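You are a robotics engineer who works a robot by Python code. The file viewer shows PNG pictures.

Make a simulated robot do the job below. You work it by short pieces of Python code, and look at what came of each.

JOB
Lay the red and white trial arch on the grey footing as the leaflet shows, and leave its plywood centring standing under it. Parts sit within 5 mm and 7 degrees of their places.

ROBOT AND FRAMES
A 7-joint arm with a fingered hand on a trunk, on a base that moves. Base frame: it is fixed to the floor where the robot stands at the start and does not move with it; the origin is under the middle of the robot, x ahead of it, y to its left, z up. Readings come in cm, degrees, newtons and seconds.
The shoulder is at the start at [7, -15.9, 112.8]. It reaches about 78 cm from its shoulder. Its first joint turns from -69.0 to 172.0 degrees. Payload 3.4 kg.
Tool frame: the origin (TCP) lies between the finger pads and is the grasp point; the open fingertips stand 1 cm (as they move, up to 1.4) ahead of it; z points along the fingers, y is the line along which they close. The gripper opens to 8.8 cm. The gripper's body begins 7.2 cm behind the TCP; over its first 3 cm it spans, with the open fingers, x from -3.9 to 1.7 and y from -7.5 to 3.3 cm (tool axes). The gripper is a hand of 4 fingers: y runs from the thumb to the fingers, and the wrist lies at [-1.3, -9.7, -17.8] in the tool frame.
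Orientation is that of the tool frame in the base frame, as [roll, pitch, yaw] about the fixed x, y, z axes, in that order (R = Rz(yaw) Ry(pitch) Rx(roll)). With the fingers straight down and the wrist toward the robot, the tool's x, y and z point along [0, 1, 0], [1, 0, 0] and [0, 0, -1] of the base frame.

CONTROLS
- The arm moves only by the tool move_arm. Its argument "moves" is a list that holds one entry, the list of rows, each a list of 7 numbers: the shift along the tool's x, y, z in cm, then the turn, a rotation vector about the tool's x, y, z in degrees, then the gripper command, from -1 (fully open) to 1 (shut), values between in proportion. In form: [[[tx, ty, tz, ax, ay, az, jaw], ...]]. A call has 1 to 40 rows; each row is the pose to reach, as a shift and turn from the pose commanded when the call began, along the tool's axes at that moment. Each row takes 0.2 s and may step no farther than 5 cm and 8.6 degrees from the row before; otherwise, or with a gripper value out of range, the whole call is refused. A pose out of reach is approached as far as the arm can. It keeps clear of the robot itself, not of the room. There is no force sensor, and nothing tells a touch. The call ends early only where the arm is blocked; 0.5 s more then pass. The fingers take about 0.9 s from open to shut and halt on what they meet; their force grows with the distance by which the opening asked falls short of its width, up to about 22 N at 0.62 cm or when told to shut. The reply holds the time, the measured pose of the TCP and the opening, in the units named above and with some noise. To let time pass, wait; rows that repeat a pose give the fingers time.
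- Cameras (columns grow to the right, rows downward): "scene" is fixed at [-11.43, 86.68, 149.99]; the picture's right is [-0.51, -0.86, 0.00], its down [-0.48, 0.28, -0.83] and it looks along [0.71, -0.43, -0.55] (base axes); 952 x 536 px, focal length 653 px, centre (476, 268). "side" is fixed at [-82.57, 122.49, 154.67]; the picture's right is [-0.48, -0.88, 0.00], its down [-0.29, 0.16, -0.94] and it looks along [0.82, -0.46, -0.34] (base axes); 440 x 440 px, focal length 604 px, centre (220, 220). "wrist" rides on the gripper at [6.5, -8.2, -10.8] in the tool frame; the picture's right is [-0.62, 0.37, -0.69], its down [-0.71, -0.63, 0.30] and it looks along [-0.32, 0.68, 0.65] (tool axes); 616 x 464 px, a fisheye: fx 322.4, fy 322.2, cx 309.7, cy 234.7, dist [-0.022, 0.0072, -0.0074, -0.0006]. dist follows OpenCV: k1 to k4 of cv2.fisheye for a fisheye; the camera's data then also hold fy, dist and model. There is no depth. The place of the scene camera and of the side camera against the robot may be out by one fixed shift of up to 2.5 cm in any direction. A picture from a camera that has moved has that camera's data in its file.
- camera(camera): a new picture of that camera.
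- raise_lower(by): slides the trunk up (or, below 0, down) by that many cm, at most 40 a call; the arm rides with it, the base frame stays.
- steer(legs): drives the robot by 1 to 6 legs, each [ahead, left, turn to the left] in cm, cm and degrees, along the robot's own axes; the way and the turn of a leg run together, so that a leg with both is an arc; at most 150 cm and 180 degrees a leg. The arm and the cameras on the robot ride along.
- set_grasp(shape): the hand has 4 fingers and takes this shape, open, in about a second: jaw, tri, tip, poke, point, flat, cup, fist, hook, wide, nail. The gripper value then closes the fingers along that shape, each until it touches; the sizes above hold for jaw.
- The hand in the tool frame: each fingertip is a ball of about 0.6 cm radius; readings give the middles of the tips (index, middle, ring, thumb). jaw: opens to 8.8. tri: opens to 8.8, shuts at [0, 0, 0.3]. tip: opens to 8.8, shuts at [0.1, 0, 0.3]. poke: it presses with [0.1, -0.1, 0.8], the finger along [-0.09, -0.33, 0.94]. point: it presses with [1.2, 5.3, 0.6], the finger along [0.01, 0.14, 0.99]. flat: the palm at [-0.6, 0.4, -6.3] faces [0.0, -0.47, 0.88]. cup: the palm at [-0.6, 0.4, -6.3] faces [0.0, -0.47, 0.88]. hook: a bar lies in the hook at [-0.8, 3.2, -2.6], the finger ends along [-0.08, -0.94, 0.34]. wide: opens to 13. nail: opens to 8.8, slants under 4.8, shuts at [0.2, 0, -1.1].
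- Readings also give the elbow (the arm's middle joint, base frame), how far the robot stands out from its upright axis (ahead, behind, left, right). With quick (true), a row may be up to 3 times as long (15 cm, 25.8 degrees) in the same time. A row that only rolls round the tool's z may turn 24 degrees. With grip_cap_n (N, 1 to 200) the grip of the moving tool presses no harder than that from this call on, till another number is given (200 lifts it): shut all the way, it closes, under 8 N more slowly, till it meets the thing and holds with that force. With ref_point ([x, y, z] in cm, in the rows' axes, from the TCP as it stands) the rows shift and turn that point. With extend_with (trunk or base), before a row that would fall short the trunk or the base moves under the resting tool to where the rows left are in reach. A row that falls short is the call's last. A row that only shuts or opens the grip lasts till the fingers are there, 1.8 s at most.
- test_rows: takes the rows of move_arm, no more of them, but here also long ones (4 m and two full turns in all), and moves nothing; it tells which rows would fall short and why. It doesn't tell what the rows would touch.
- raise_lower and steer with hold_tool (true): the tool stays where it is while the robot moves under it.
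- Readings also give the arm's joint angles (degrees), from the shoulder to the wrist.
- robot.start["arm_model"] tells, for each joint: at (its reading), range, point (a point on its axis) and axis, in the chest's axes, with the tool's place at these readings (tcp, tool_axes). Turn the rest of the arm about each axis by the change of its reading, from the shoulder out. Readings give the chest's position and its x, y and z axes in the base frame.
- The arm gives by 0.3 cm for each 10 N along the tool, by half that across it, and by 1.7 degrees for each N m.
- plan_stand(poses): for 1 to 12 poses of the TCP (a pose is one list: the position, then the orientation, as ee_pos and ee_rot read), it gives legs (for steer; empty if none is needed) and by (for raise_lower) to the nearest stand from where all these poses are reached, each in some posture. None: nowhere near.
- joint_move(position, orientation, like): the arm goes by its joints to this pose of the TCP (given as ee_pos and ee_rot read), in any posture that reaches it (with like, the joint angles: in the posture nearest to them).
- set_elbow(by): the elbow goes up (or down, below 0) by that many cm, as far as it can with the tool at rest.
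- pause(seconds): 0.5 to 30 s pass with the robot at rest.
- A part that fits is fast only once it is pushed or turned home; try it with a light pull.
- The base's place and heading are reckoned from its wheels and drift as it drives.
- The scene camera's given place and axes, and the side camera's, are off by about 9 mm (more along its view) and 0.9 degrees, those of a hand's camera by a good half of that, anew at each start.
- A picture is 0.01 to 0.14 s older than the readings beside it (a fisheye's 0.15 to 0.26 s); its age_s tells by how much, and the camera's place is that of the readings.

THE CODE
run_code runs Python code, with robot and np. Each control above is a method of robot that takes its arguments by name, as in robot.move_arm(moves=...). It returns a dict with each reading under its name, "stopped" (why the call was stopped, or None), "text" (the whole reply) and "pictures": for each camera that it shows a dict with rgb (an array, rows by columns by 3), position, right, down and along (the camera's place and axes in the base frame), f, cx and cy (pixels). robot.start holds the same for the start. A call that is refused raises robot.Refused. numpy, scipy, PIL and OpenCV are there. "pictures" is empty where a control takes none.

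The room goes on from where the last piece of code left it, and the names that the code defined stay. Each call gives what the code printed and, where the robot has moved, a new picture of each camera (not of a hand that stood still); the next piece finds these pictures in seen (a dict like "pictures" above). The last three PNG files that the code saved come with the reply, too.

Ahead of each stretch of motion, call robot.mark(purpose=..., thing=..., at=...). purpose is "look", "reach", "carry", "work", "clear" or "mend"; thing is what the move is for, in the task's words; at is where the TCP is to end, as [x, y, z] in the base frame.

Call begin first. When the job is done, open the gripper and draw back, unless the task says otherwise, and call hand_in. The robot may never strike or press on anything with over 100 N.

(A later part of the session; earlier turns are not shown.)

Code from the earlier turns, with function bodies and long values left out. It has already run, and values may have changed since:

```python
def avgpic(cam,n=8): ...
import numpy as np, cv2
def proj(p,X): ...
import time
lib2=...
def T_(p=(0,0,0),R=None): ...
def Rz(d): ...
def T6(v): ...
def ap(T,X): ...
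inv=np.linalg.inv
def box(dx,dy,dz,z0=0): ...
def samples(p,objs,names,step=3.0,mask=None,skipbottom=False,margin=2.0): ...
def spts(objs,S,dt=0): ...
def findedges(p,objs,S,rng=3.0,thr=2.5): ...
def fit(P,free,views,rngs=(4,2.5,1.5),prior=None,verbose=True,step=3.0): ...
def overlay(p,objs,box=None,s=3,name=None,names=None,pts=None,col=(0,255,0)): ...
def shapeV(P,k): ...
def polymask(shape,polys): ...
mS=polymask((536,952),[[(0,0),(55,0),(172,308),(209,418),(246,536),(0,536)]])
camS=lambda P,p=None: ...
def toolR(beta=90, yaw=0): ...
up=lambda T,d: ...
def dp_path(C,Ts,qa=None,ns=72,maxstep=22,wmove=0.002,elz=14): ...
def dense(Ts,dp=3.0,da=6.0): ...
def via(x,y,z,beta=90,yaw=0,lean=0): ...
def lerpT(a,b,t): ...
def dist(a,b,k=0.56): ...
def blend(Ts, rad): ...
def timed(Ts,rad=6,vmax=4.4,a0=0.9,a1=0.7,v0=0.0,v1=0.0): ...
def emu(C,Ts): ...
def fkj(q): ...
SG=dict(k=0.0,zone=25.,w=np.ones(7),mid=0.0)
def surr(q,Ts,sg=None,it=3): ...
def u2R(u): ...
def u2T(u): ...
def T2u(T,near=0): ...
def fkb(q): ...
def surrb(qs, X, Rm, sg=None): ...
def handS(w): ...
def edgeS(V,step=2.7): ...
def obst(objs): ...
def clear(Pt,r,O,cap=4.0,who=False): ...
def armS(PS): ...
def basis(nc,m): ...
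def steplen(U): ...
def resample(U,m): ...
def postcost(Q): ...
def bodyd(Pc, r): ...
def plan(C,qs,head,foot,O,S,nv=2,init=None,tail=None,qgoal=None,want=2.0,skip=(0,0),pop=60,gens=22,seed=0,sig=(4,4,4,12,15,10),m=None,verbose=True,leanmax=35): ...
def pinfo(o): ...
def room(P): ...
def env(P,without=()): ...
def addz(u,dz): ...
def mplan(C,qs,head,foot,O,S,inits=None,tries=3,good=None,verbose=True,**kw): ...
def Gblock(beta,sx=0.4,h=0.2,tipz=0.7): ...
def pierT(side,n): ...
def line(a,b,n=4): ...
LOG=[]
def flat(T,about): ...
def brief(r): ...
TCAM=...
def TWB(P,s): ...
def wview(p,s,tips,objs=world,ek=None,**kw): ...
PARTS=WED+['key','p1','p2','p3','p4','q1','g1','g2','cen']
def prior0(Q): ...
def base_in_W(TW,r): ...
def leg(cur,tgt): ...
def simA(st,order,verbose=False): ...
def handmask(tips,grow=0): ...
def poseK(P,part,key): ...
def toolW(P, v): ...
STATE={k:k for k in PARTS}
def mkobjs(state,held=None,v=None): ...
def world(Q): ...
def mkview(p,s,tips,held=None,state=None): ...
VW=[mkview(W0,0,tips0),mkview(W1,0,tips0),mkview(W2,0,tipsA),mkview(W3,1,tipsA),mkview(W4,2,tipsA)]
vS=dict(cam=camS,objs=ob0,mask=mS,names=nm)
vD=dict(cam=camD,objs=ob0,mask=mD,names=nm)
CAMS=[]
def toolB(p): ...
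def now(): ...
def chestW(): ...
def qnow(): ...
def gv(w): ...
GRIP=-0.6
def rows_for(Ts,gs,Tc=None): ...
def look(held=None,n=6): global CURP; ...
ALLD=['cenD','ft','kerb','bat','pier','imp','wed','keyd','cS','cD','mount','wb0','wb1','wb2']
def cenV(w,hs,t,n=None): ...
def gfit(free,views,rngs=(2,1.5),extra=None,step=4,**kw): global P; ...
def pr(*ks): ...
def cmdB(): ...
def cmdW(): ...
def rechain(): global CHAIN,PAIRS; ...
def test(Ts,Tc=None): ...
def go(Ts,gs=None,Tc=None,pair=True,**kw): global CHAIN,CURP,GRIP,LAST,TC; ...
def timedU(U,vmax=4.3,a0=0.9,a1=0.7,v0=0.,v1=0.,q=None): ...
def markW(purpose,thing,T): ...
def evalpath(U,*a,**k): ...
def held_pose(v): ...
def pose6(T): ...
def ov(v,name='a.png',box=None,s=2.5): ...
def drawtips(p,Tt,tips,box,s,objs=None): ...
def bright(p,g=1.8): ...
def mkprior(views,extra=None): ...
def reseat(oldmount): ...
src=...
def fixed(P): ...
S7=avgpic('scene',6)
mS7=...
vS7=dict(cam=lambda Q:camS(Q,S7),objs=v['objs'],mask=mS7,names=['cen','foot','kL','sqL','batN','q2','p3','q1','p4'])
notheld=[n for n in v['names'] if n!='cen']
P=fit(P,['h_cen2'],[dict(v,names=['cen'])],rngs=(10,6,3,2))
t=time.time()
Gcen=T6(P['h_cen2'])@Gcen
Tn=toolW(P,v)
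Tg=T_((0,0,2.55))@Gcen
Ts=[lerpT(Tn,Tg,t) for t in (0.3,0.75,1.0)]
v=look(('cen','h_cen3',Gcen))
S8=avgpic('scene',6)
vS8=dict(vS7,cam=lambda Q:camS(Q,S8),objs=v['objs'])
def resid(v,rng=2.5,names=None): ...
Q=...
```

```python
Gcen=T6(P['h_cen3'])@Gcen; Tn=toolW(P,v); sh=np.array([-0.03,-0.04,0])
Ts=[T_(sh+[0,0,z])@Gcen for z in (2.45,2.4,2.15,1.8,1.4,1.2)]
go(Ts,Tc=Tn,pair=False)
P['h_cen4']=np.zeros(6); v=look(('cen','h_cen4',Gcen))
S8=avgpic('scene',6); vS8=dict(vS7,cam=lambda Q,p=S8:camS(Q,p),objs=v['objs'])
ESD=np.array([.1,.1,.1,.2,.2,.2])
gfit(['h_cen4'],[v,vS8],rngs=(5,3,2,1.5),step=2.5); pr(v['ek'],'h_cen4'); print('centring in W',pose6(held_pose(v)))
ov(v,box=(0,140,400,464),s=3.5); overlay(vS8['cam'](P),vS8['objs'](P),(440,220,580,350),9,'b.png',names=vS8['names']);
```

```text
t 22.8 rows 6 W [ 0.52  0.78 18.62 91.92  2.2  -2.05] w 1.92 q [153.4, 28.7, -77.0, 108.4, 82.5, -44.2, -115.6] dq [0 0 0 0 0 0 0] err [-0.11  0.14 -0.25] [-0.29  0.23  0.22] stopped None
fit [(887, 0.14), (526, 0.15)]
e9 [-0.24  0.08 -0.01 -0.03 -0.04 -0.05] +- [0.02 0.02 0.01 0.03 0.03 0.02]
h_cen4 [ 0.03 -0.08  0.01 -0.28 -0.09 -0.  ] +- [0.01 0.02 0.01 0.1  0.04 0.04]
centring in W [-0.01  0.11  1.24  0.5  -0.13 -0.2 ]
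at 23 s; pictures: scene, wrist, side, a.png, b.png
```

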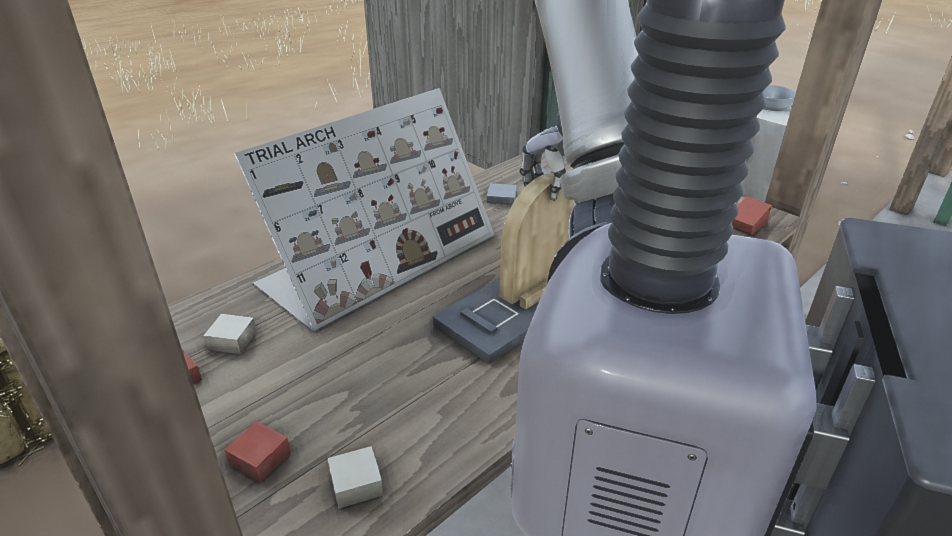

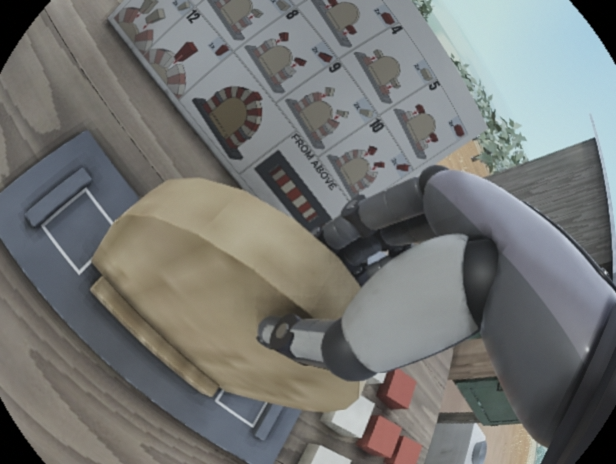

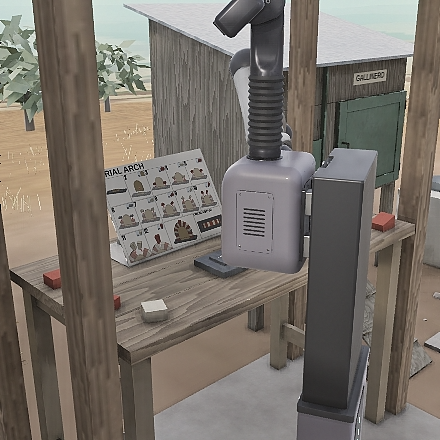

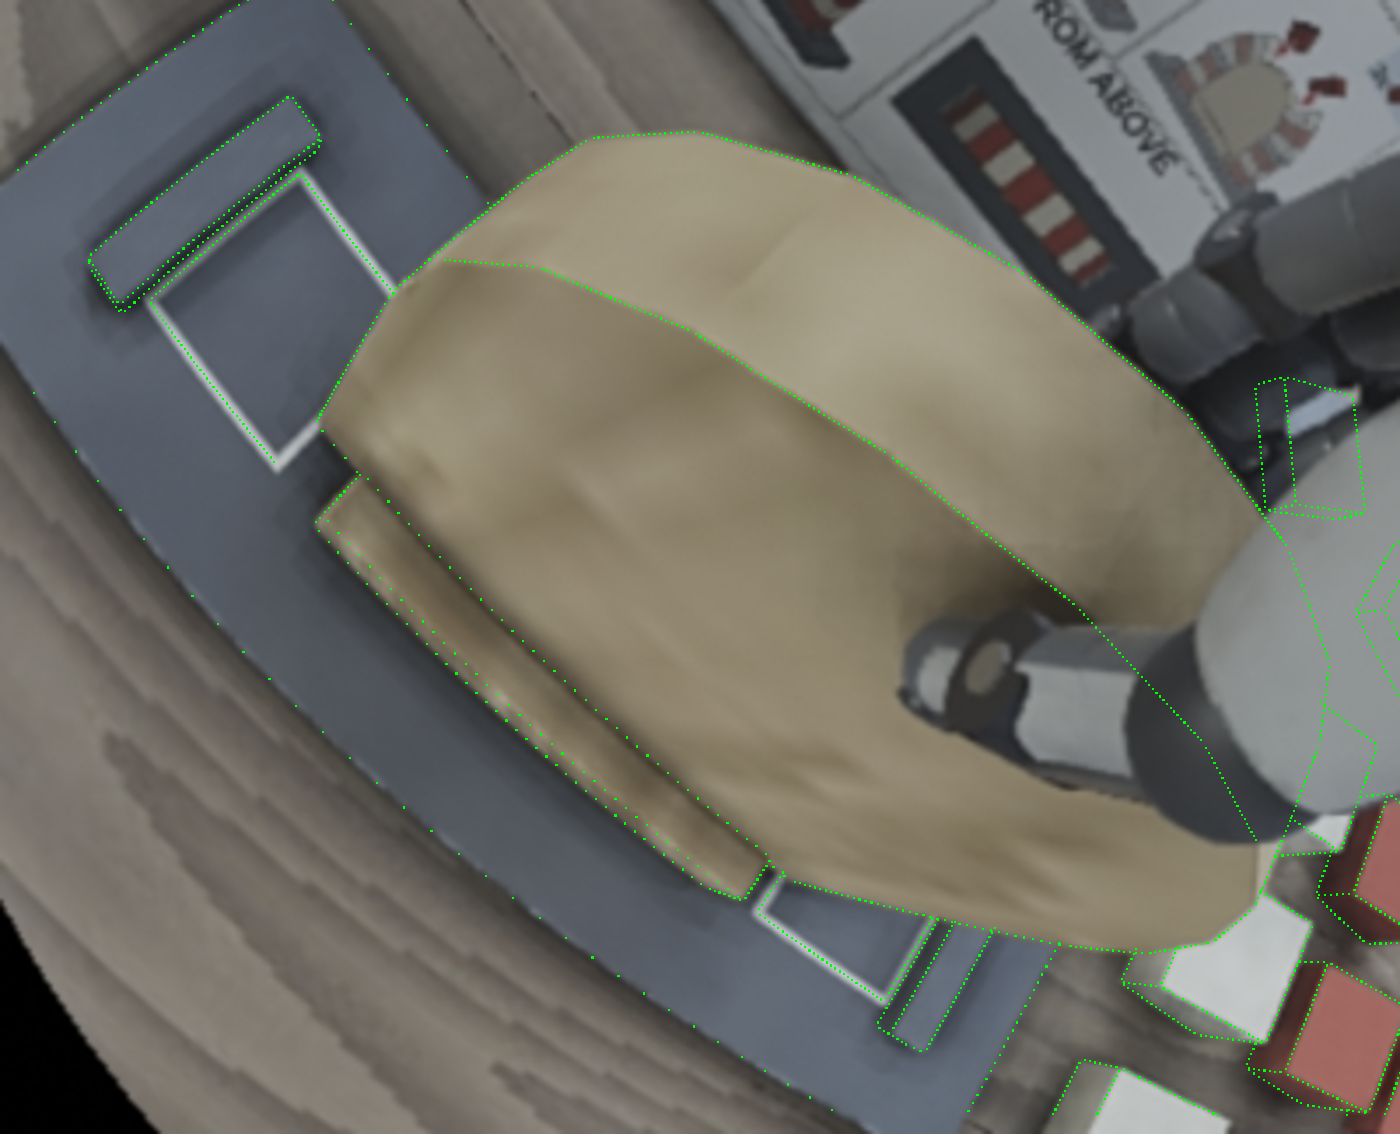

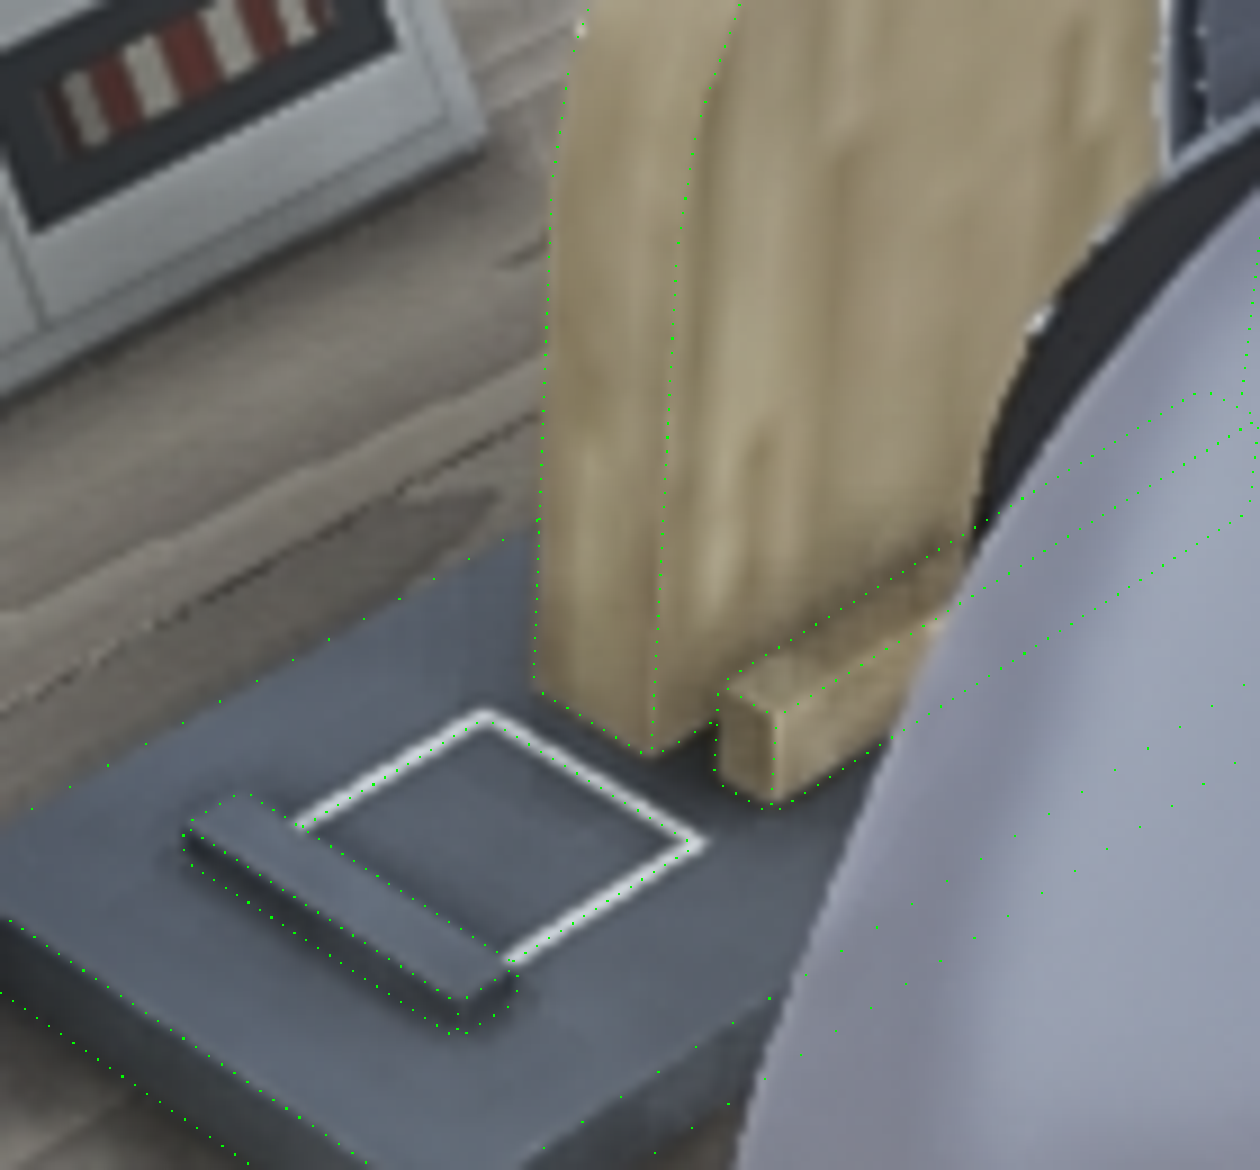

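```python
Gcen=T6(P['h_cen4'])@Gcen; Tn=toolW(P,v); Tg=T_((0,-0.02,0))@Gcen
Ts=[up(lerpT(Tn,up(Tg,1.24),t),z-1.24) for t,z in ((0.6,1.05),(1,0.65),(1,0.25),(1,0.0),(1,-0.06))]
go(Ts,Tc=Tn,pair=False)
P['h_cen5']=np.zeros(6); v=look(('cen','h_cen5',Gcen))
S8=avgpic('scene',6); vS8=dict(vS7,cam=lambda Q,p=S8:camS(Q,p),objs=v['objs'])
gfit(['h_cen5'],[v,vS8],rngs=(5,3,2,1.5),step=2.5); pr(v['ek'],'h_cen5'); print('centring in W',pose6(held_pose(v)))
ov(v,box=(0,140,400,464),s=3.5);
```

```text
t 24.0 rows 5 W [ 0.48  0.83 17.4  92.38  2.2  -2.  ] w 1.92 q [153.5, 30.1, -75.8, 108.6, 84.4, -42.3, -118.4] dq [0 0 0 0 0 0 0] err [-0.08  0.06 -0.28] [-0.26  0.05  0.21] stopped None
fit [(899, 0.13), (524, 0.15)]
e10 [-0.08  0.05 -0.06 -0.04 -0.02 -0.1 ] +- [0.02 0.02 0.01 0.03 0.03 0.02]
h_cen5 [ 0.04 -0.11  0.01 -0.34 -0.13  0.  ] +- [0.01 0.02 0.01 0.11 0.05 0.04]
centring in W [-0.01  0.04  0.17  0.33 -0.07 -0.16]
at 24 s; pictures: scene, wrist, side, a.png
```

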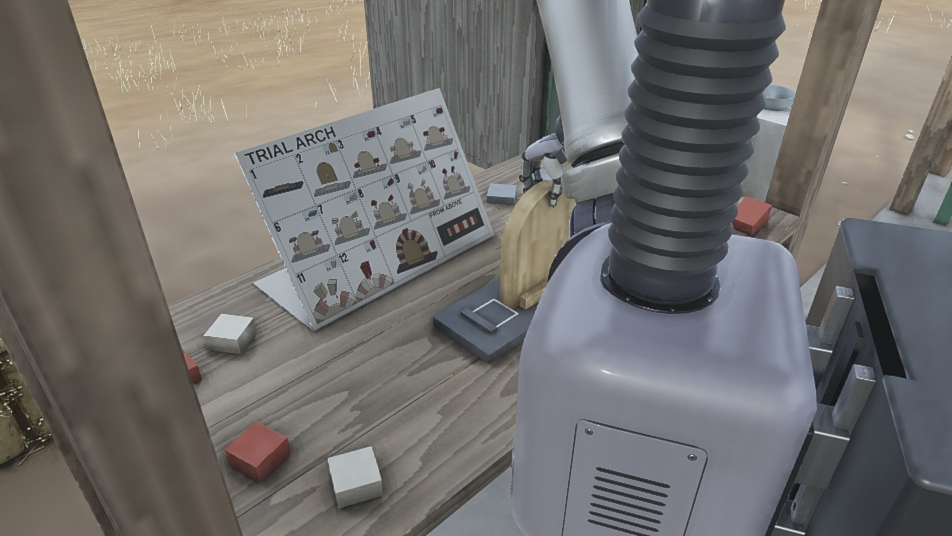

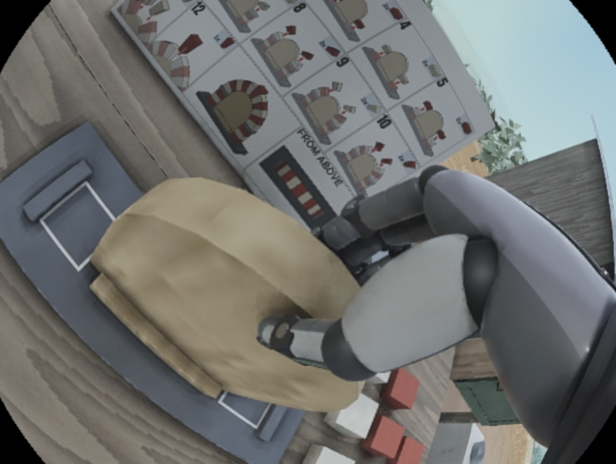

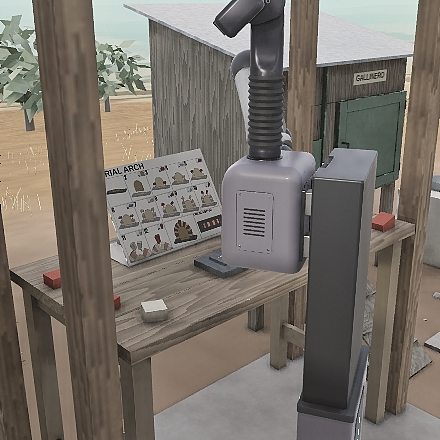

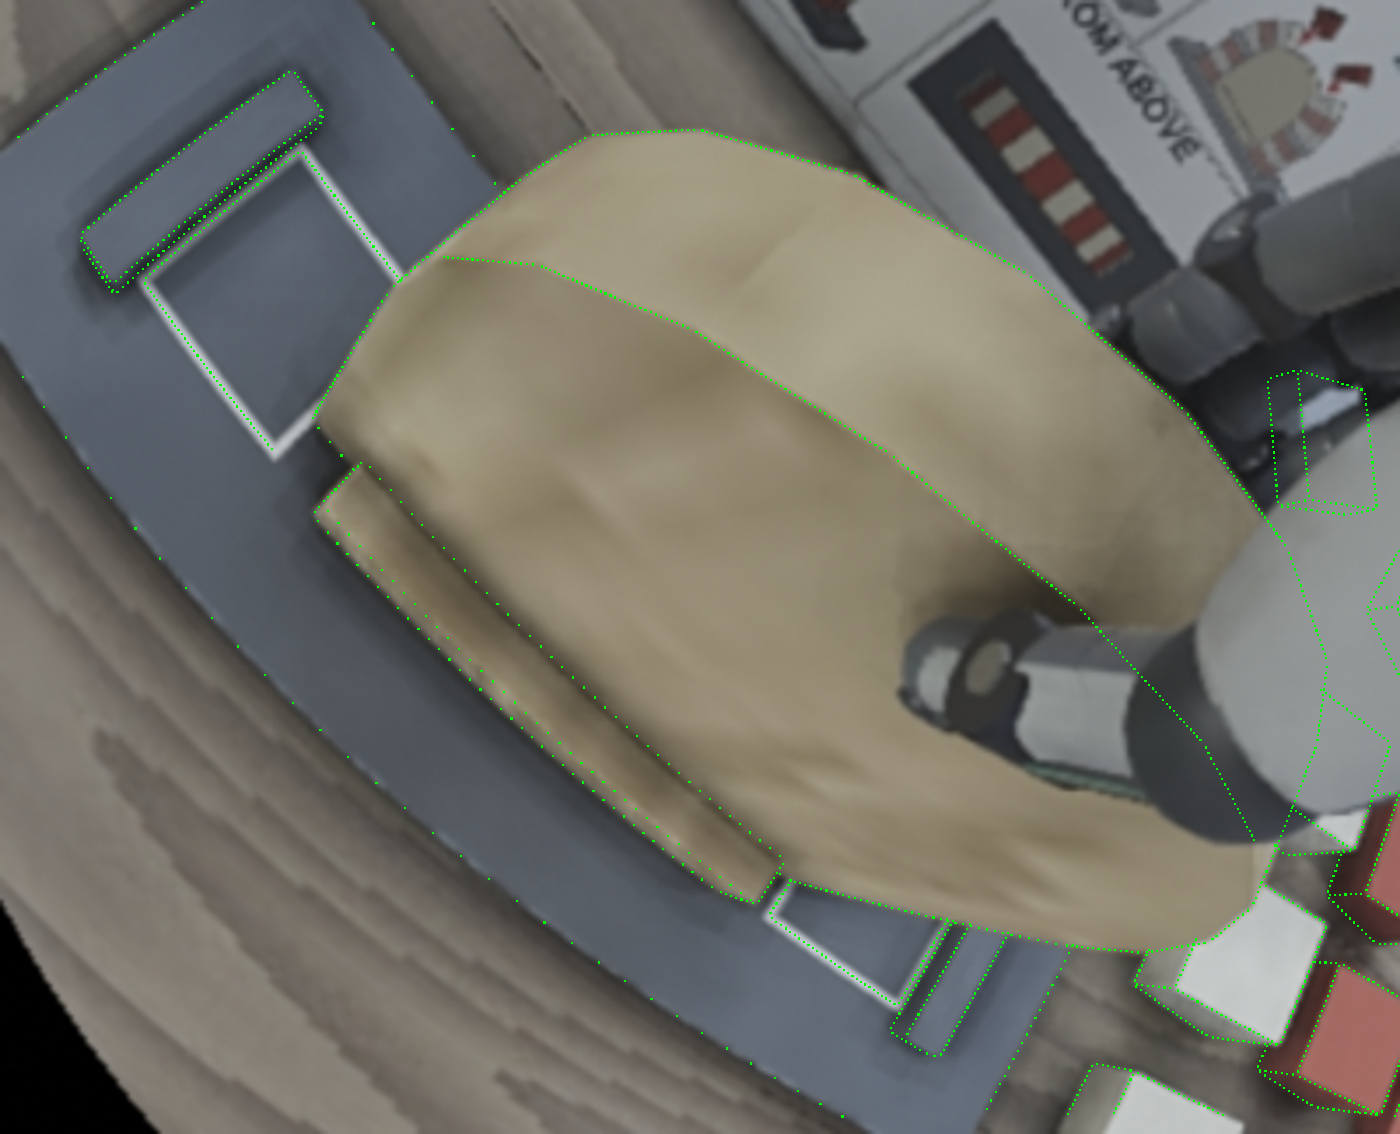

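```python
src=src.replace("            if bottom and skipbottom: continue","            if bottom and (abs(V[:,2].min()+2)<0.25 or k in ('batN','batF','kL','kR')): continue")
open('lib2.py','w').write(src); exec(src)
Gcen=T6(P['h_cen5'])@Gcen; TnC=toolW(P,v)
P['ft'][2]=2.0; P['pier']=np.array([5.5,5.5,3.0]); P['imp']=np.array([6,6,1.8]); P['wed']=np.array([5.44,2.42,5.5]); P['keyd']=np.array([7.2,2.42,5.5]); LEAF=room(P)['leaf']
P['cenD'][1]=10.8; PH=3.0
S8v=dict(vS7,cam=lambda Q,p=S8:camS(Q,p),objs=v['objs'])
t=time.time()
use=[VW[i] for i in (0,2,3,4,5,7,10)]
fixdim=lambda Q:np.r_[(Q['ft'][2]-2)*100,(Q['ft'][1]-38)*30,(Q['cenD'][1]-10.8)*10]
gfit(PARTS+ALLD+['sq','h_cen2','h_cen5'],[vS,vD,S8v]+use,rngs=(2,1.5),step=4.5,extra=fixdim)
pr('cenD','ft','kerb','bat','sq','pier','imp','wed','keyd','mount','wb2','w1','w4','r3','p3','p4','q1','q2',*[x['ek'] for x in use]); print((TCAM@T6(P['mount']))[:3,3],time.time()-t)
print('centring in W',pose6(held_pose(v)))
print(np.mean([pose6(inv(TCAM)@c) for c in CAMS],0),np.std([pose6(inv(TCAM)@c) for c in CAMS],0))
```

```text
fit [(633, 0.1), (229, 0.11), (233, 0.13), (531, 0.11), (257, 0.09), (353, 0.13), (193, 0.13), (236, 0.16), (404, 0.13), (434, 0.13)]
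cenD [16.95 10.89  2.98] +- [0.03 0.03 0.01]
ft [13. 38.  2.] +- [0.02 0.02 0.  ]
kerb [ 6.96  1.47  0.8  14.86] +- [0.04 0.01 0.01 0.01]
bat [ 1.44 13.96  2.21  2.29] +- [0.01 0.04 0.01 0.01]
sq [ 5.37  5.25 11.27] +- [0.01 0.02 0.01]
pier [5.49 5.49 3.02] +- [0.01 0.01 0.02]
imp [6.01 5.98 1.85] +- [0.05 0.05 0.04]
wed [5.45 2.47 5.51] +- [0.01 0.02 0.01]
keyd [7.21 2.46 5.48] +- [0.03 0.05 0.04]
mount [ 0.08  0.41  1.01 -0.28 -0.07  0.28] +- [0.11 0.11 0.11 0.12 0.09 0.11]
wb2 [-68.93 -12.84 -83.9  -14.37] +- [0.14 0.2  0.13 0.12]
w1 [ 15.   -26.91   0.03] +- [0.04 0.04 0.63]
w4 [-12.06 -26.87   0.06] +- [0.03 0.04 0.51]
r3 [  5.96 -45.89   0.07] +- [0.03 0.05 0.57]
p3 [ 1.43 52.88 15.69] +- [0.03 0.04 0.23]
p4 [23.16 54.54  0.88] +- [0.05 0.05 0.45]
q1 [-10.44  46.28 -23.95] +- [0.03 0.04 0.35]
q2 [25.63 44.31 35.34] +- [0.04 0.04 0.45]
e0 [-0.02  0.   -0.12 -0.06 -0.06  0.02] +- [0.08 0.09 0.08 0.12 0.09 0.11]
e2 [-0.02 -0.05  0.11 -0.03 -0.03  0.02] +- [0.08 0.09 0.08 0.13 0.13 0.12]
e3 [ 0.   -0.    0.    0.04 -0.04  0.07] +- [0.1  0.1  0.1  0.15 0.1  0.15]
e4 [ 0.1   0.16  0.13  0.01 -0.1   0.08] +- [0.06 0.06 0.07 0.1  0.09 0.09]
e5 [-0.1  -0.1  -0.1  -0.01  0.16 -0.08] +- [0.06 0.07 0.06 0.09 0.09 0.09]
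e7 [ 0.02 -0.04 -0.03  0.08  0.1   0.04] +- [0.06 0.07 0.06 0.11 0.1  0.1 ]
e10 [-0.02 -0.   -0.01 -0.07 -0.04 -0.09] +- [0.06 0.06 0.07 0.1  0.09 0.09]
[  5.76  -7.72 -10.05] 81.66408634185791
centring in W [-0.02  0.06  0.09  0.3  -0.06 -0.23]
[-0.07  0.01 -0.05 -0.14  0.04 -0.01] [0.07 0.08 0.03 0.08 0.07 0.09]
at 24 s; pictures: none, as the robot has not moved
```

```python
TCAM=TCAM@T6(np.mean([pose6(inv(TCAM)@c) for c in CAMS],0))
P['pier']=np.array([5.5,5.5,3.0]); P['imp']=np.array([6,6,1.83]); P['wed']=np.array([5.45,2.44,5.5]); P['keyd']=np.array([7.2,2.44,5.5])
def env(P,without=()):
    o={**world(P),**room(P)}; return obst({k:v for k,v in o.items() if k not in without and not k.startswith('sq')})
P['cen@']=np.array([0,0.05,0,0,0,0.]); STATE['cen']='cen@'
def Gblock(beta,sx=0.4,h=0.2,tipz=0.33):
    R=toolR(beta); return T_(np.array([0,0,h])+R@np.array([sx,0,-tipz]),R)
GL=Gblock(105,0.6,-0.1); GR=Gblock(80,0.4,0.1)
def partT(k): return poseK(P,k,STATE[k])
def along(u,d,vec):
    u=np.array(u,float); u[:3]+=d*np.array(vec,float); return u
def plan_reach(Tg,exitv,exitd=4.0,entryv=(0,0,1),entryd=4.5,w=7.4,yawnear=0,Tstart=None,inits=None,**kw):
    a=T2u(Tstart if Tstart is not None else cmdW(),YAW[0]); g=T2u(Tg,yawnear)
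    k=dict(tries=4,good=40,gens=24,want=2.0); k.update(kw)
    return mplan(chestW(),qnow(),[a,along(a,exitd*0.45,exitv),along(a,exitd,exitv)],[along(g,entryd*1.25,entryv),along(g,entryd*0.6,entryv),g],env(P),handS(w),inits=inits,**k)
YAW=[0]
def showplan(o,st=3):
    for u,d,q in list(zip(o['U'],o['d'],o['Q']))[::st]+[(o['U'][-1],o['d'][-1],o['qend'])]: print(np.round(u,1),round(float(d),1),np.int32(q))
Tg=partT('p3')@GL
o=plan_reach(Tg,(0,0,1),exitd=4.5,w=6.5,inits=[[[3,15,22,95,10,0],[6,38,14,100,20,5]],[[6,15,22,90,0,10],[8,38,14,100,10,10]]]); showplan(o)
Ts=timedU(o['curve'],q=qnow()); res=test(Ts); print(len(Ts),res)
```

```text
cost 159 L 78 {'col': 40.6, 'arm': 0.0, 'body': 0.0, 'err': 0.0, 'lim': 10.0, 'end': 4.0, 'jv': 12.1, 'bend': 14.5, 'lean': 0.0} margin 14 arm 6.0 body 4.7 qend [112  -4  16 103  58  44 -48]
[ 0.5  0.8 17.2 92.5  2.4 -2.1] 1.0 [ 153   30  -75  108   84  -42 -118]
[ 2.2  5.4 22.2 93.4  0.3  0.9] 2.7 [ 154   17  -73  116   86  -40 -113]
[ 5.  13.1 23.3 94.8 -2.9  5.6] 4.0 [ 155    5  -61  126  106  -30 -119]
[ 7.8 21.5 23.  94.6 -2.   6.8] 4.0 [ 151   -4  -48  128  118  -25 -116]
[10.2 29.2 21.5 92.6  3.   3.7] 4.0 [ 150   -4  -35  122  114  -18 -108]
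[11.7 36.3 19.1 90.6  9.6 -0.8] 4.0 [149   5 -20 113  95  -5 -94]
[10.7 43.4 15.2 92.1 14.6 -3.3] 4.0 [143  11  -3 109  80   9 -83]
[ 6.5 48.7 10.4 97.8 15.7 -2.2] 4.0 [134   9   9 112  63  27 -63]
[  1.9  52.9   5.2 104.1  15.7  -0.3] 1.1 [123  -1  17 110  63  41 -54]
[  1.3  53.5  -0.4 105.   15.7  -0. ] 0.1 [112  -4  16 103  58  44 -48]
24 would fall short: row 17, 18, 19, 20, 21, 22, 23, 24 (row 17: the arm would meet the robot's body; short by 2.1 cm and 2.0 degrees; another posture of the arm reaches the last pose; with extend_with the robot looks for a place from which the rows are in reach)
at 24 s; pictures: scene, wrist, side
```

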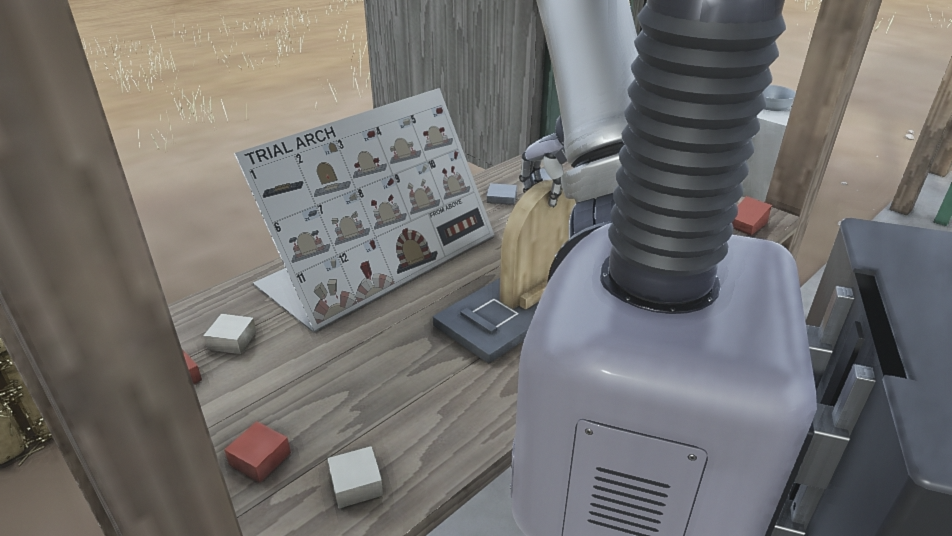

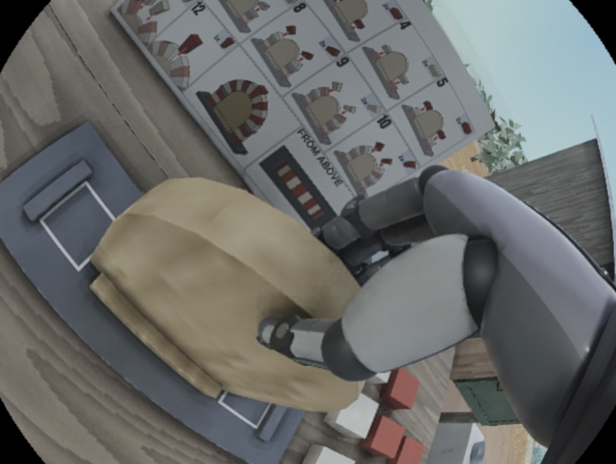

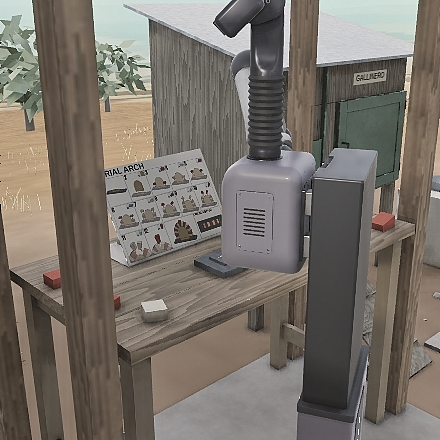

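```python
print([len(l[1]) for l in LOG])
def logerr(sg,ids=None):
    out=[]
    for i,(qs,Ts_,qe) in enumerate(LOG):
        if len(Ts_)<8 or (ids and i not in ids): continue
        X=np.array([T[:3,3] for T in Ts_])[None]; Rm=np.array([T[:3,:3] for T in Ts_])[None]
        out.append(surrb(qs,X,Rm,sg)[0][0,-1]-qe)
    return np.array(out)
for k,zone in [(0,25),(0.1,25),(0.3,25),(0.6,25),(1,25),(0.3,35),(0.6,35),(1,20),(0.2,50)]:
    print(k,zone,np.round(logerr(dict(SG,k=k,zone=zone)),0).astype(int).tolist())
qs,Ts_,qe=[l for l in LOG if len(l[1])==27][0]; print(np.int32(surr(qs,Ts_)[0]))
```

```text
[12, 9, 1, 27, 3, 6, 5]
0 25 [[0, 0, 0, -1, 0, 0, 0], [0, 0, 0, 0, 0, 1, 0], [13, 4, 2, -1, -12, 10, 5]]
0.1 25 [[0, 0, 0, -1, 0, 0, 0], [0, 0, 0, 0, 0, 1, 0], [8, 2, 1, -1, -7, 6, 2]]
0.3 25 [[-1, 0, 1, -1, -1, 1, 0], [0, 0, 0, 0, 0, 1, 0], [1, 1, 0, -1, -1, 1, 0]]
0.6 25 [[-1, 1, 1, -1, -1, 1, 0], [0, 0, 0, 0, 0, 1, 0], [-3, 0, -1, -1, 3, -3, -1]]
1 25 [[-1, 1, 2, -1, -1, 2, 0], [0, 0, 0, 0, 0, 1, 0], [-6, 0, -1, -1, 5, -5, -1]]
0.3 35 [[-4, 3, 7, -1, -4, 5, -1], [0, 0, 1, 0, 0, 1, 0], [65, 16, 4, -1, 55, 73, -89]]
0.6 35 [[-7, 5, 10, -1, -7, 7, -1], [-1, 1, 1, 0, 0, 1, 0], [65, 16, 4, -1, 55, 73, -89]]
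1 20 [[0, 0, 0, -1, 0, 0, 0], [0, 0, 0, 0, 0, 1, 0], [0, 1, 0, -1, 0, -1, 0]]
0.2 50 [[-6, 5, 9, -1, -6, 7, -1], [-2, 2, 3, 0, -2, 3, -1], [68, 16, 4, -1, 51, 75, -86]]
[[ 124   28   35   95   79   61  -68]
 [ 125   28   35   96   80   62  -69]
 [ 127   28   36   96   82   63  -71]
 [ 129   29   36   97   81   63  -73]
 [ 131   31   35  101   77   61  -72]
 [ 132   33   33  106   71   58  -72]
 [ 134   35   32  110   63   54  -70]
 [ 135   38   30  114   55   51  -70]
 [ 136   43   27  118   47   47  -70]
 [ 139   48   23  120   41   42  -75]
 [ 147   54   14  122   42   34  -86]
 [ 156   53    4  121   51   27  -98]
 [ 161   47   -6  119   62   19 -109]
 [ 162   36  -15  117   77    8 -121]
 [ 156   17  -28  115   87  -12 -120]
 [ 154   14  -35  114   73  -18 -107]
 [ 154   14  -41  113   70  -22 -105]
 [ 155   15  -47  113   68  -25 -104]
 [ 156   16  -52  113   67  -28 -103]
 [ 158   18  -58  113   66  -30 -102]
 [ 160   20  -63  112   65  -32 -102]
 [ 162   21  -67  111   65  -34 -101]
 [ 163   23  -71  110   65  -35 -101]
 [ 163   25  -73  108   65  -36 -101]
 [ 164   26  -75  108   65  -36 -101]
 [ 165   27  -76  107   66  -36 -102]
 [ 165   28  -75  107   66  -36 -102]]
at 24 s; pictures: none, as the robot has not moved
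```

```python
SG.update(k=0.7,zone=22.); print(np.round(logerr(SG),0))
def pierT(side,n,y=11.26): return T_((0,y if side=='L' else -y,PH*(n+.5)))
def plan_carry(k,G,Tp,a=None,q=None,exitv=(0,0,1),exitd=4.0,entryv=(0,0,1),entryd=3.5,yawnear=0,inits=None,tailT=None,w=5.5,**kw):
    a=T2u(cmdW(),YAW[0]) if a is None else a; b=T2u(Tp@G,yawnear)
    S=np.vstack([handS(w),edgeS(ap(inv(G),shapeV(P,k)))])
    kk=dict(tries=4,good=40,gens=24,want=2.0,skip=(0,3)); kk.update(kw)
    tail=None if tailT is None else np.array([T2u(tailT@G,yawnear)])
    return mplan(chestW(),qnow() if q is None else q,[a,along(a,exitd*0.45,exitv),along(a,exitd,exitv)],[along(b,entryd,entryv),along(b,entryd*0.4,entryv),b],env(P,[k]),S,inits=inits,tail=tail,**kk)
t=time.time(); OPT={}
for name,k,dy,G,side in [('p3L','p3',0,GL,'L'),('p3L90','p3',90,GL,'L'),('p3R90','p3',90,GR,'R'),('p4L90','p4',90,Gblock(115,0.6,-0.3),'L'),('p4R','p4',0,GR,'R')]:
    Tg=partT(k)@T_(R=Rz(dy))@G; print(name)
    o=plan_reach(Tg,(0,0,1),exitd=4.5,w=6.8,skip=(2,4.5),tries=3,gens=18); OPT[name]=o
    print('   ',test(timedU(o['curve'],q=qnow()))[:120])
    sg=1 if side=='L' else -1
    o2=plan_carry(k,G,T_((0,0.4*sg,1.4))@pierT(side,0),a=T2u(Tg),q=o['qend'],entryv=(0,0.25*sg,1),tailT=pierT(side,0),tries=3,gens=18)
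print(time.time()-t)
```

```text
[[ 0. -0. -0. -1.  0. -0. -0.]
 [ 0.  0.  0.  0.  0.  1. -0.]
 [-1.  1. -0. -1.  1. -1. -0.]]
p3L
cost 107 L 70 {'col': 3.7, 'arm': 0.0, 'body': 0.0, 'err': 0.0, 'lim': 12.0, 'end': 4.0, 'jv': 9.3, 'bend': 8.0, 'lean': 0.0} margin 11 arm 6.0 body 6.8 qend [112  -4  16 103  58  44 -48]
    every row is in reach
cost 78 L 48 {'col': 5.5, 'arm': 0.0, 'body': 0.0, 'err': 0.0, 'lim': 6.0, 'end': 3.5, 'jv': 6.2, 'bend': 8.8, 'lean': 0.0} margin 13 arm 6.0 body 14.2 qend [144  50 -41 123  -7  40 -32]
p3L90
cost 135 L 96 {'col': 2.5, 'arm': 0.0, 'body': 0.0, 'err': 0.0, 'lim': 12.5, 'end': 2.6, 'jv': 10.0, 'bend': 11.2, 'lean': 0.0} margin 7 arm 6.0 body 5.6 qend [ 106   37   27  101   38   -4 -150]
    every row is in reach
cost 109 L 79 {'col': 0.0, 'arm': 0.0, 'body': 0.0, 'err': 0.0, 'lim': 4.6, 'end': 3.3, 'jv': 6.6, 'bend': 15.7, 'lean': 0.0} margin 14 arm 6.0 body 21.2 qend [ 102  121   46  123   22   51 -124]
p3R90
cost 113 L 90 {'col': 1.2, 'arm': 0.0, 'body': 0.0, 'err': 0.0, 'lim': 4.0, 'end': 2.8, 'jv': 5.4, 'bend': 9.2, 'lean': 0.0} margin 18 arm 6.0 body 11.2 qend [ 106   -1  -12   78   67  -56 -130]
    every row is in reach
cost 136 L 105 {'col': 1.8, 'arm': 0.0, 'body': 0.0, 'err': 0.0, 'lim': 2.0, 'end': 0.5, 'jv': 9.1, 'bend': 18.0, 'lean': 0.0} margin 21 arm 5.2 body 14.7 qend [ 125   75  -57   57   79  -57 -104]
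p4L90
cost 115 L 91 {'col': 0.4, 'arm': 0.0, 'body': 0.0, 'err': 0.0, 'lim': 3.2, 'end': 6.2, 'jv': 6.4, 'bend': 8.2, 'lean': 0.0} margin 18 arm 6.0 body 11.7 qend [  87    2  -19   40   88  -38 -137]
    every row is in reach
cost 117 L 81 {'col': 0.0, 'arm': 0.0, 'body': 0.0, 'err': 0.0, 'lim': 6.7, 'end': 4.8, 'jv': 11.4, 'bend': 12.9, 'lean': 0.0} margin 13 arm 6.0 body 13.0 qend [147  58 -35 124   8  51 -58]
p4R
cost 98 L 72 {'col': 0.4, 'arm': 0.0, 'body': 0.0, 'err': 0.0, 'lim': 4.5, 'end': 2.3, 'jv': 9.3, 'bend': 9.9, 'lean': 0.0} margin 18 arm 6.0 body 10.1 qend [  93    9   14   47  112   16 -102]
    every row is in reach
cost 129 L 91 {'col': 1.0, 'arm': 0.0, 'body': 0.0, 'err': 0.0, 'lim': 1.2, 'end': 0.6, 'jv': 12.0, 'bend': 23.7, 'lean': 0.0} margin 29 arm 5.3 body 14.5 qend [ 131   76  -60   57   76  -55 -104]
21.36874008178711
at 24 s; pictures: scene, wrist, side
```

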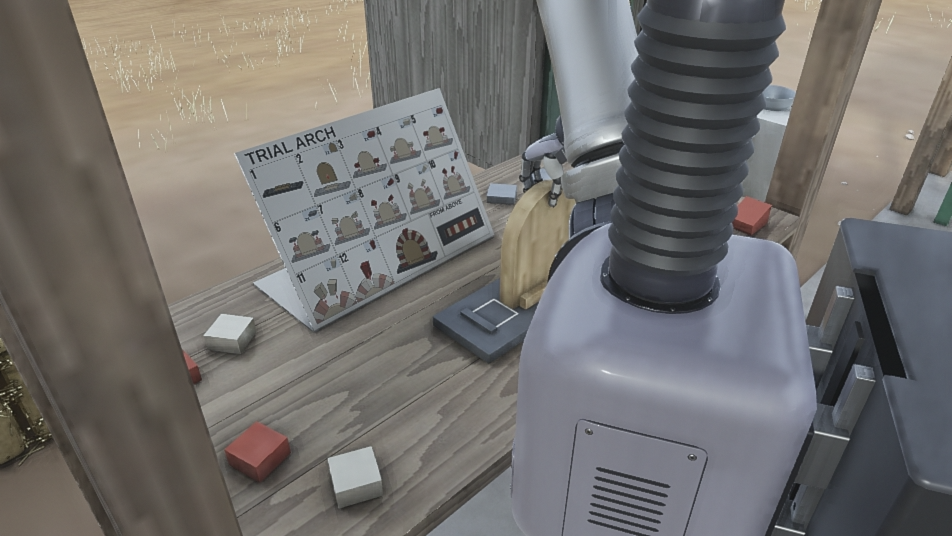

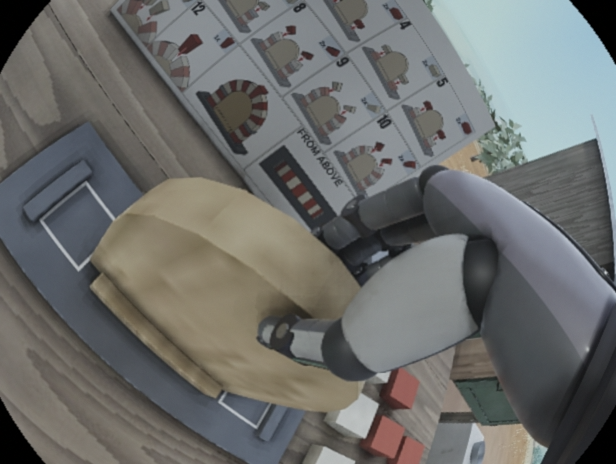

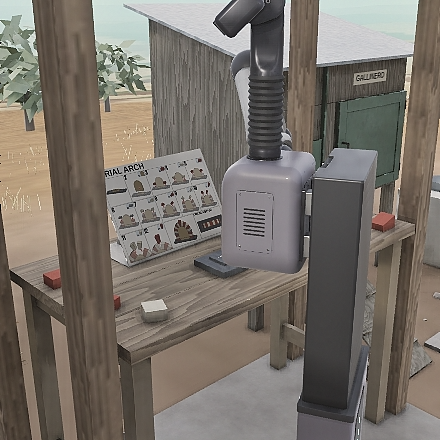

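```python
Tc=cmdW(); markW('clear','plywood centring',Tc)
go([up(Tc,-0.08),up(Tc,-0.08)],[1.0,gv(6.0)],Tc=Tc,pair=False)
v=look(); S8=avgpic('scene',6); vS8=dict(vS7,cam=lambda Q,p=S8:camS(Q,p),objs=v['objs'])
gfit(['cen@'],[v,vS8],rngs=(4,2,1.5),step=2.5); pr(v['ek'],'cen@')
ov(v,box=(0,120,400,464),s=3.5);
```

```text
t 26.0 rows 2 W [ 0.45  0.96 17.17 92.33  2.17 -2.05] w 6.12 q [153.5, 30.6, -75.5, 108.6, 84.7, -41.9, -118.9] dq [ 2  0  0  0 -1  2  0] err [ 0.11 -0.04 -0.03] [-0.07  0.13  0.18] stopped None
fit [(752, 0.13), (405, 0.16)]
e11 [-0.09  0.03  0.13 -0.06 -0.   -0.08] +- [0.02 0.02 0.01 0.03 0.04 0.02]
cen@ [-0.02 -0.02  0.02 -0.03  0.06 -0.23] +- [0.01 0.02 0.01 0.1  0.07 0.04]
at 26 s; pictures: scene, wrist, side, a.png
```

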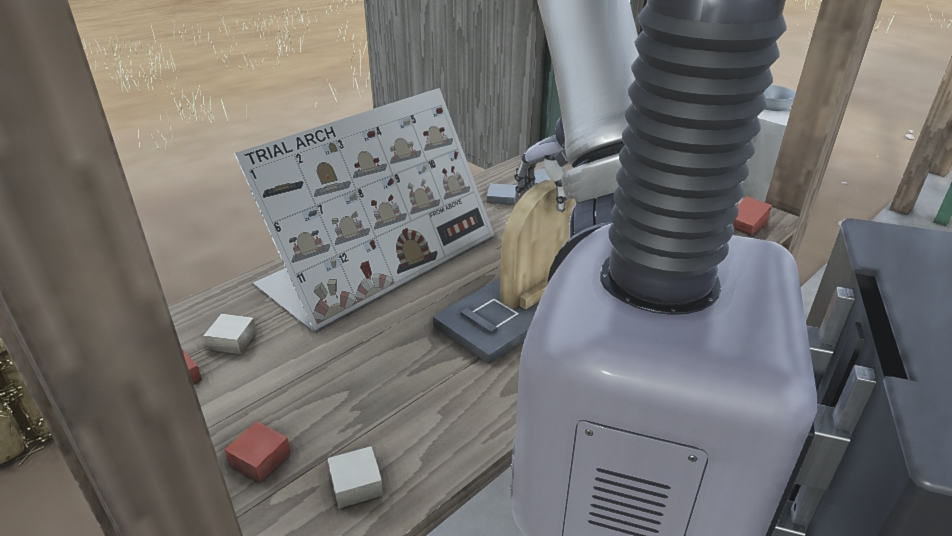

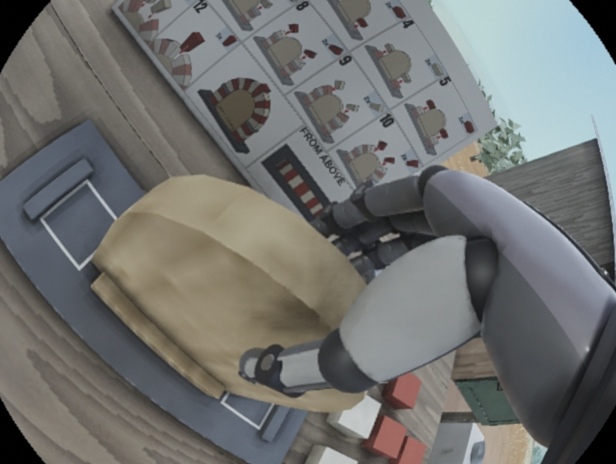

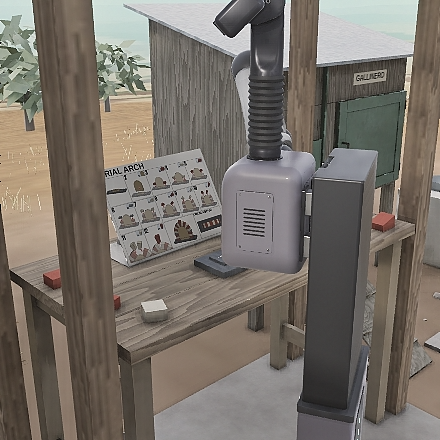

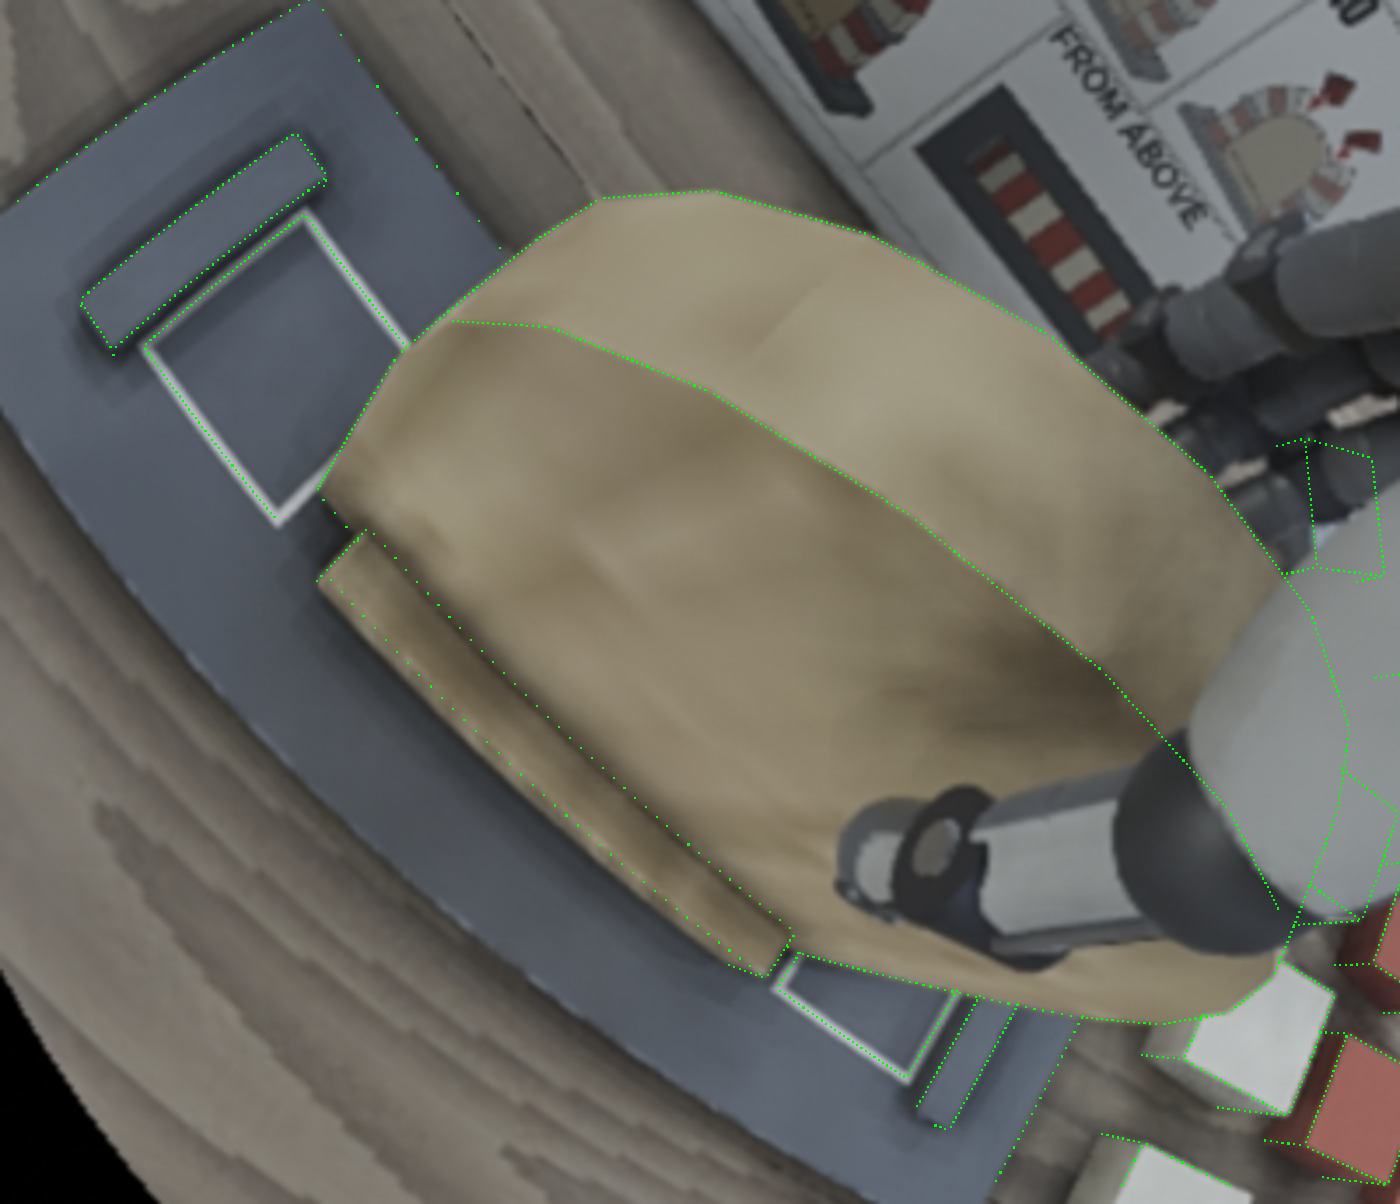

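```python
def run_plan(o,gs_end,vmax=4.3,a0=0.9,a1=0.5,ramp=(0.15,0.6),**kw):
    Ts=timedU(o['curve'],vmax=vmax,a0=a0,a1=a1,q=qnow()); n=len(Ts)
    gs=list(np.interp(np.arange(1,n+1)/n,ramp,[GRIP,gs_end])) if gs_end is not None else None
    go(Ts,gs,**kw); YAW[0]=o['curve'][-1][4]
def pick_ok(outs,tailT=None,maxcol=12):
    for o in outs:
        if o['terms']['col']>maxcol or o['terms']['arm']>10: print('   skip',o['terms']); continue
        Ts=timedU(o['curve'],q=qnow())+([tailT] if tailT is not None else []); r=test(Ts)
        if r.startswith('every'): pinfo(o); return o
        print('   fails:',r[:150])
    return None
Tg=partT('p3')@GL
plan_reach(Tg,(0,0,1),exitd=4.5,w=7.0,skip=(2,4.5),tries=4,inits=[OPT['p3L']['V']],verbose=False); o=pick_ok(mplan.all); showplan(o)
markW('reach','red pier block',Tg); run_plan(o,gv(7.7))
v=look(); gfit([],[v],rngs=(6,3,2,1.5)); pr(v['ek']); Gpre=inv(partT('p3'))@toolW(P,v); print('tool in part',T2u(Gpre),'wanted',T2u(GL)); ov(v);
```

```text
fails: would fall short: row 14, 15, 16, 17, 18, 19, 20, 21 (row 14: the arm would meet the robot's body; short by 3.8 cm and 3.0 degrees; another posture of
Traceback (most recent call last):
  File "code48", line 14, in <module>
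    plan_reach(Tg,(0,0,1),exitd=4.5,w=7.0,skip=(2,4.5),tries=4,inits=[OPT['p3L']['V']],verbose=False); o=pick_ok(mplan.all); showplan(o)
                                                                                                                             ~~~~~~~~^^^
  File "code44", line 19, in showplan
    for u,d,q in list(zip(o['U'],o['d'],o['Q']))[::st]+[(o['U'][-1],o['d'][-1],o['qend'])]: print(np.round(u,1),round(float(d),1),np.int32(q))
                          ~^^^^^
TypeError: 'NoneType' object is not subscriptable
at 26 s; pictures: scene, wrist, side
```

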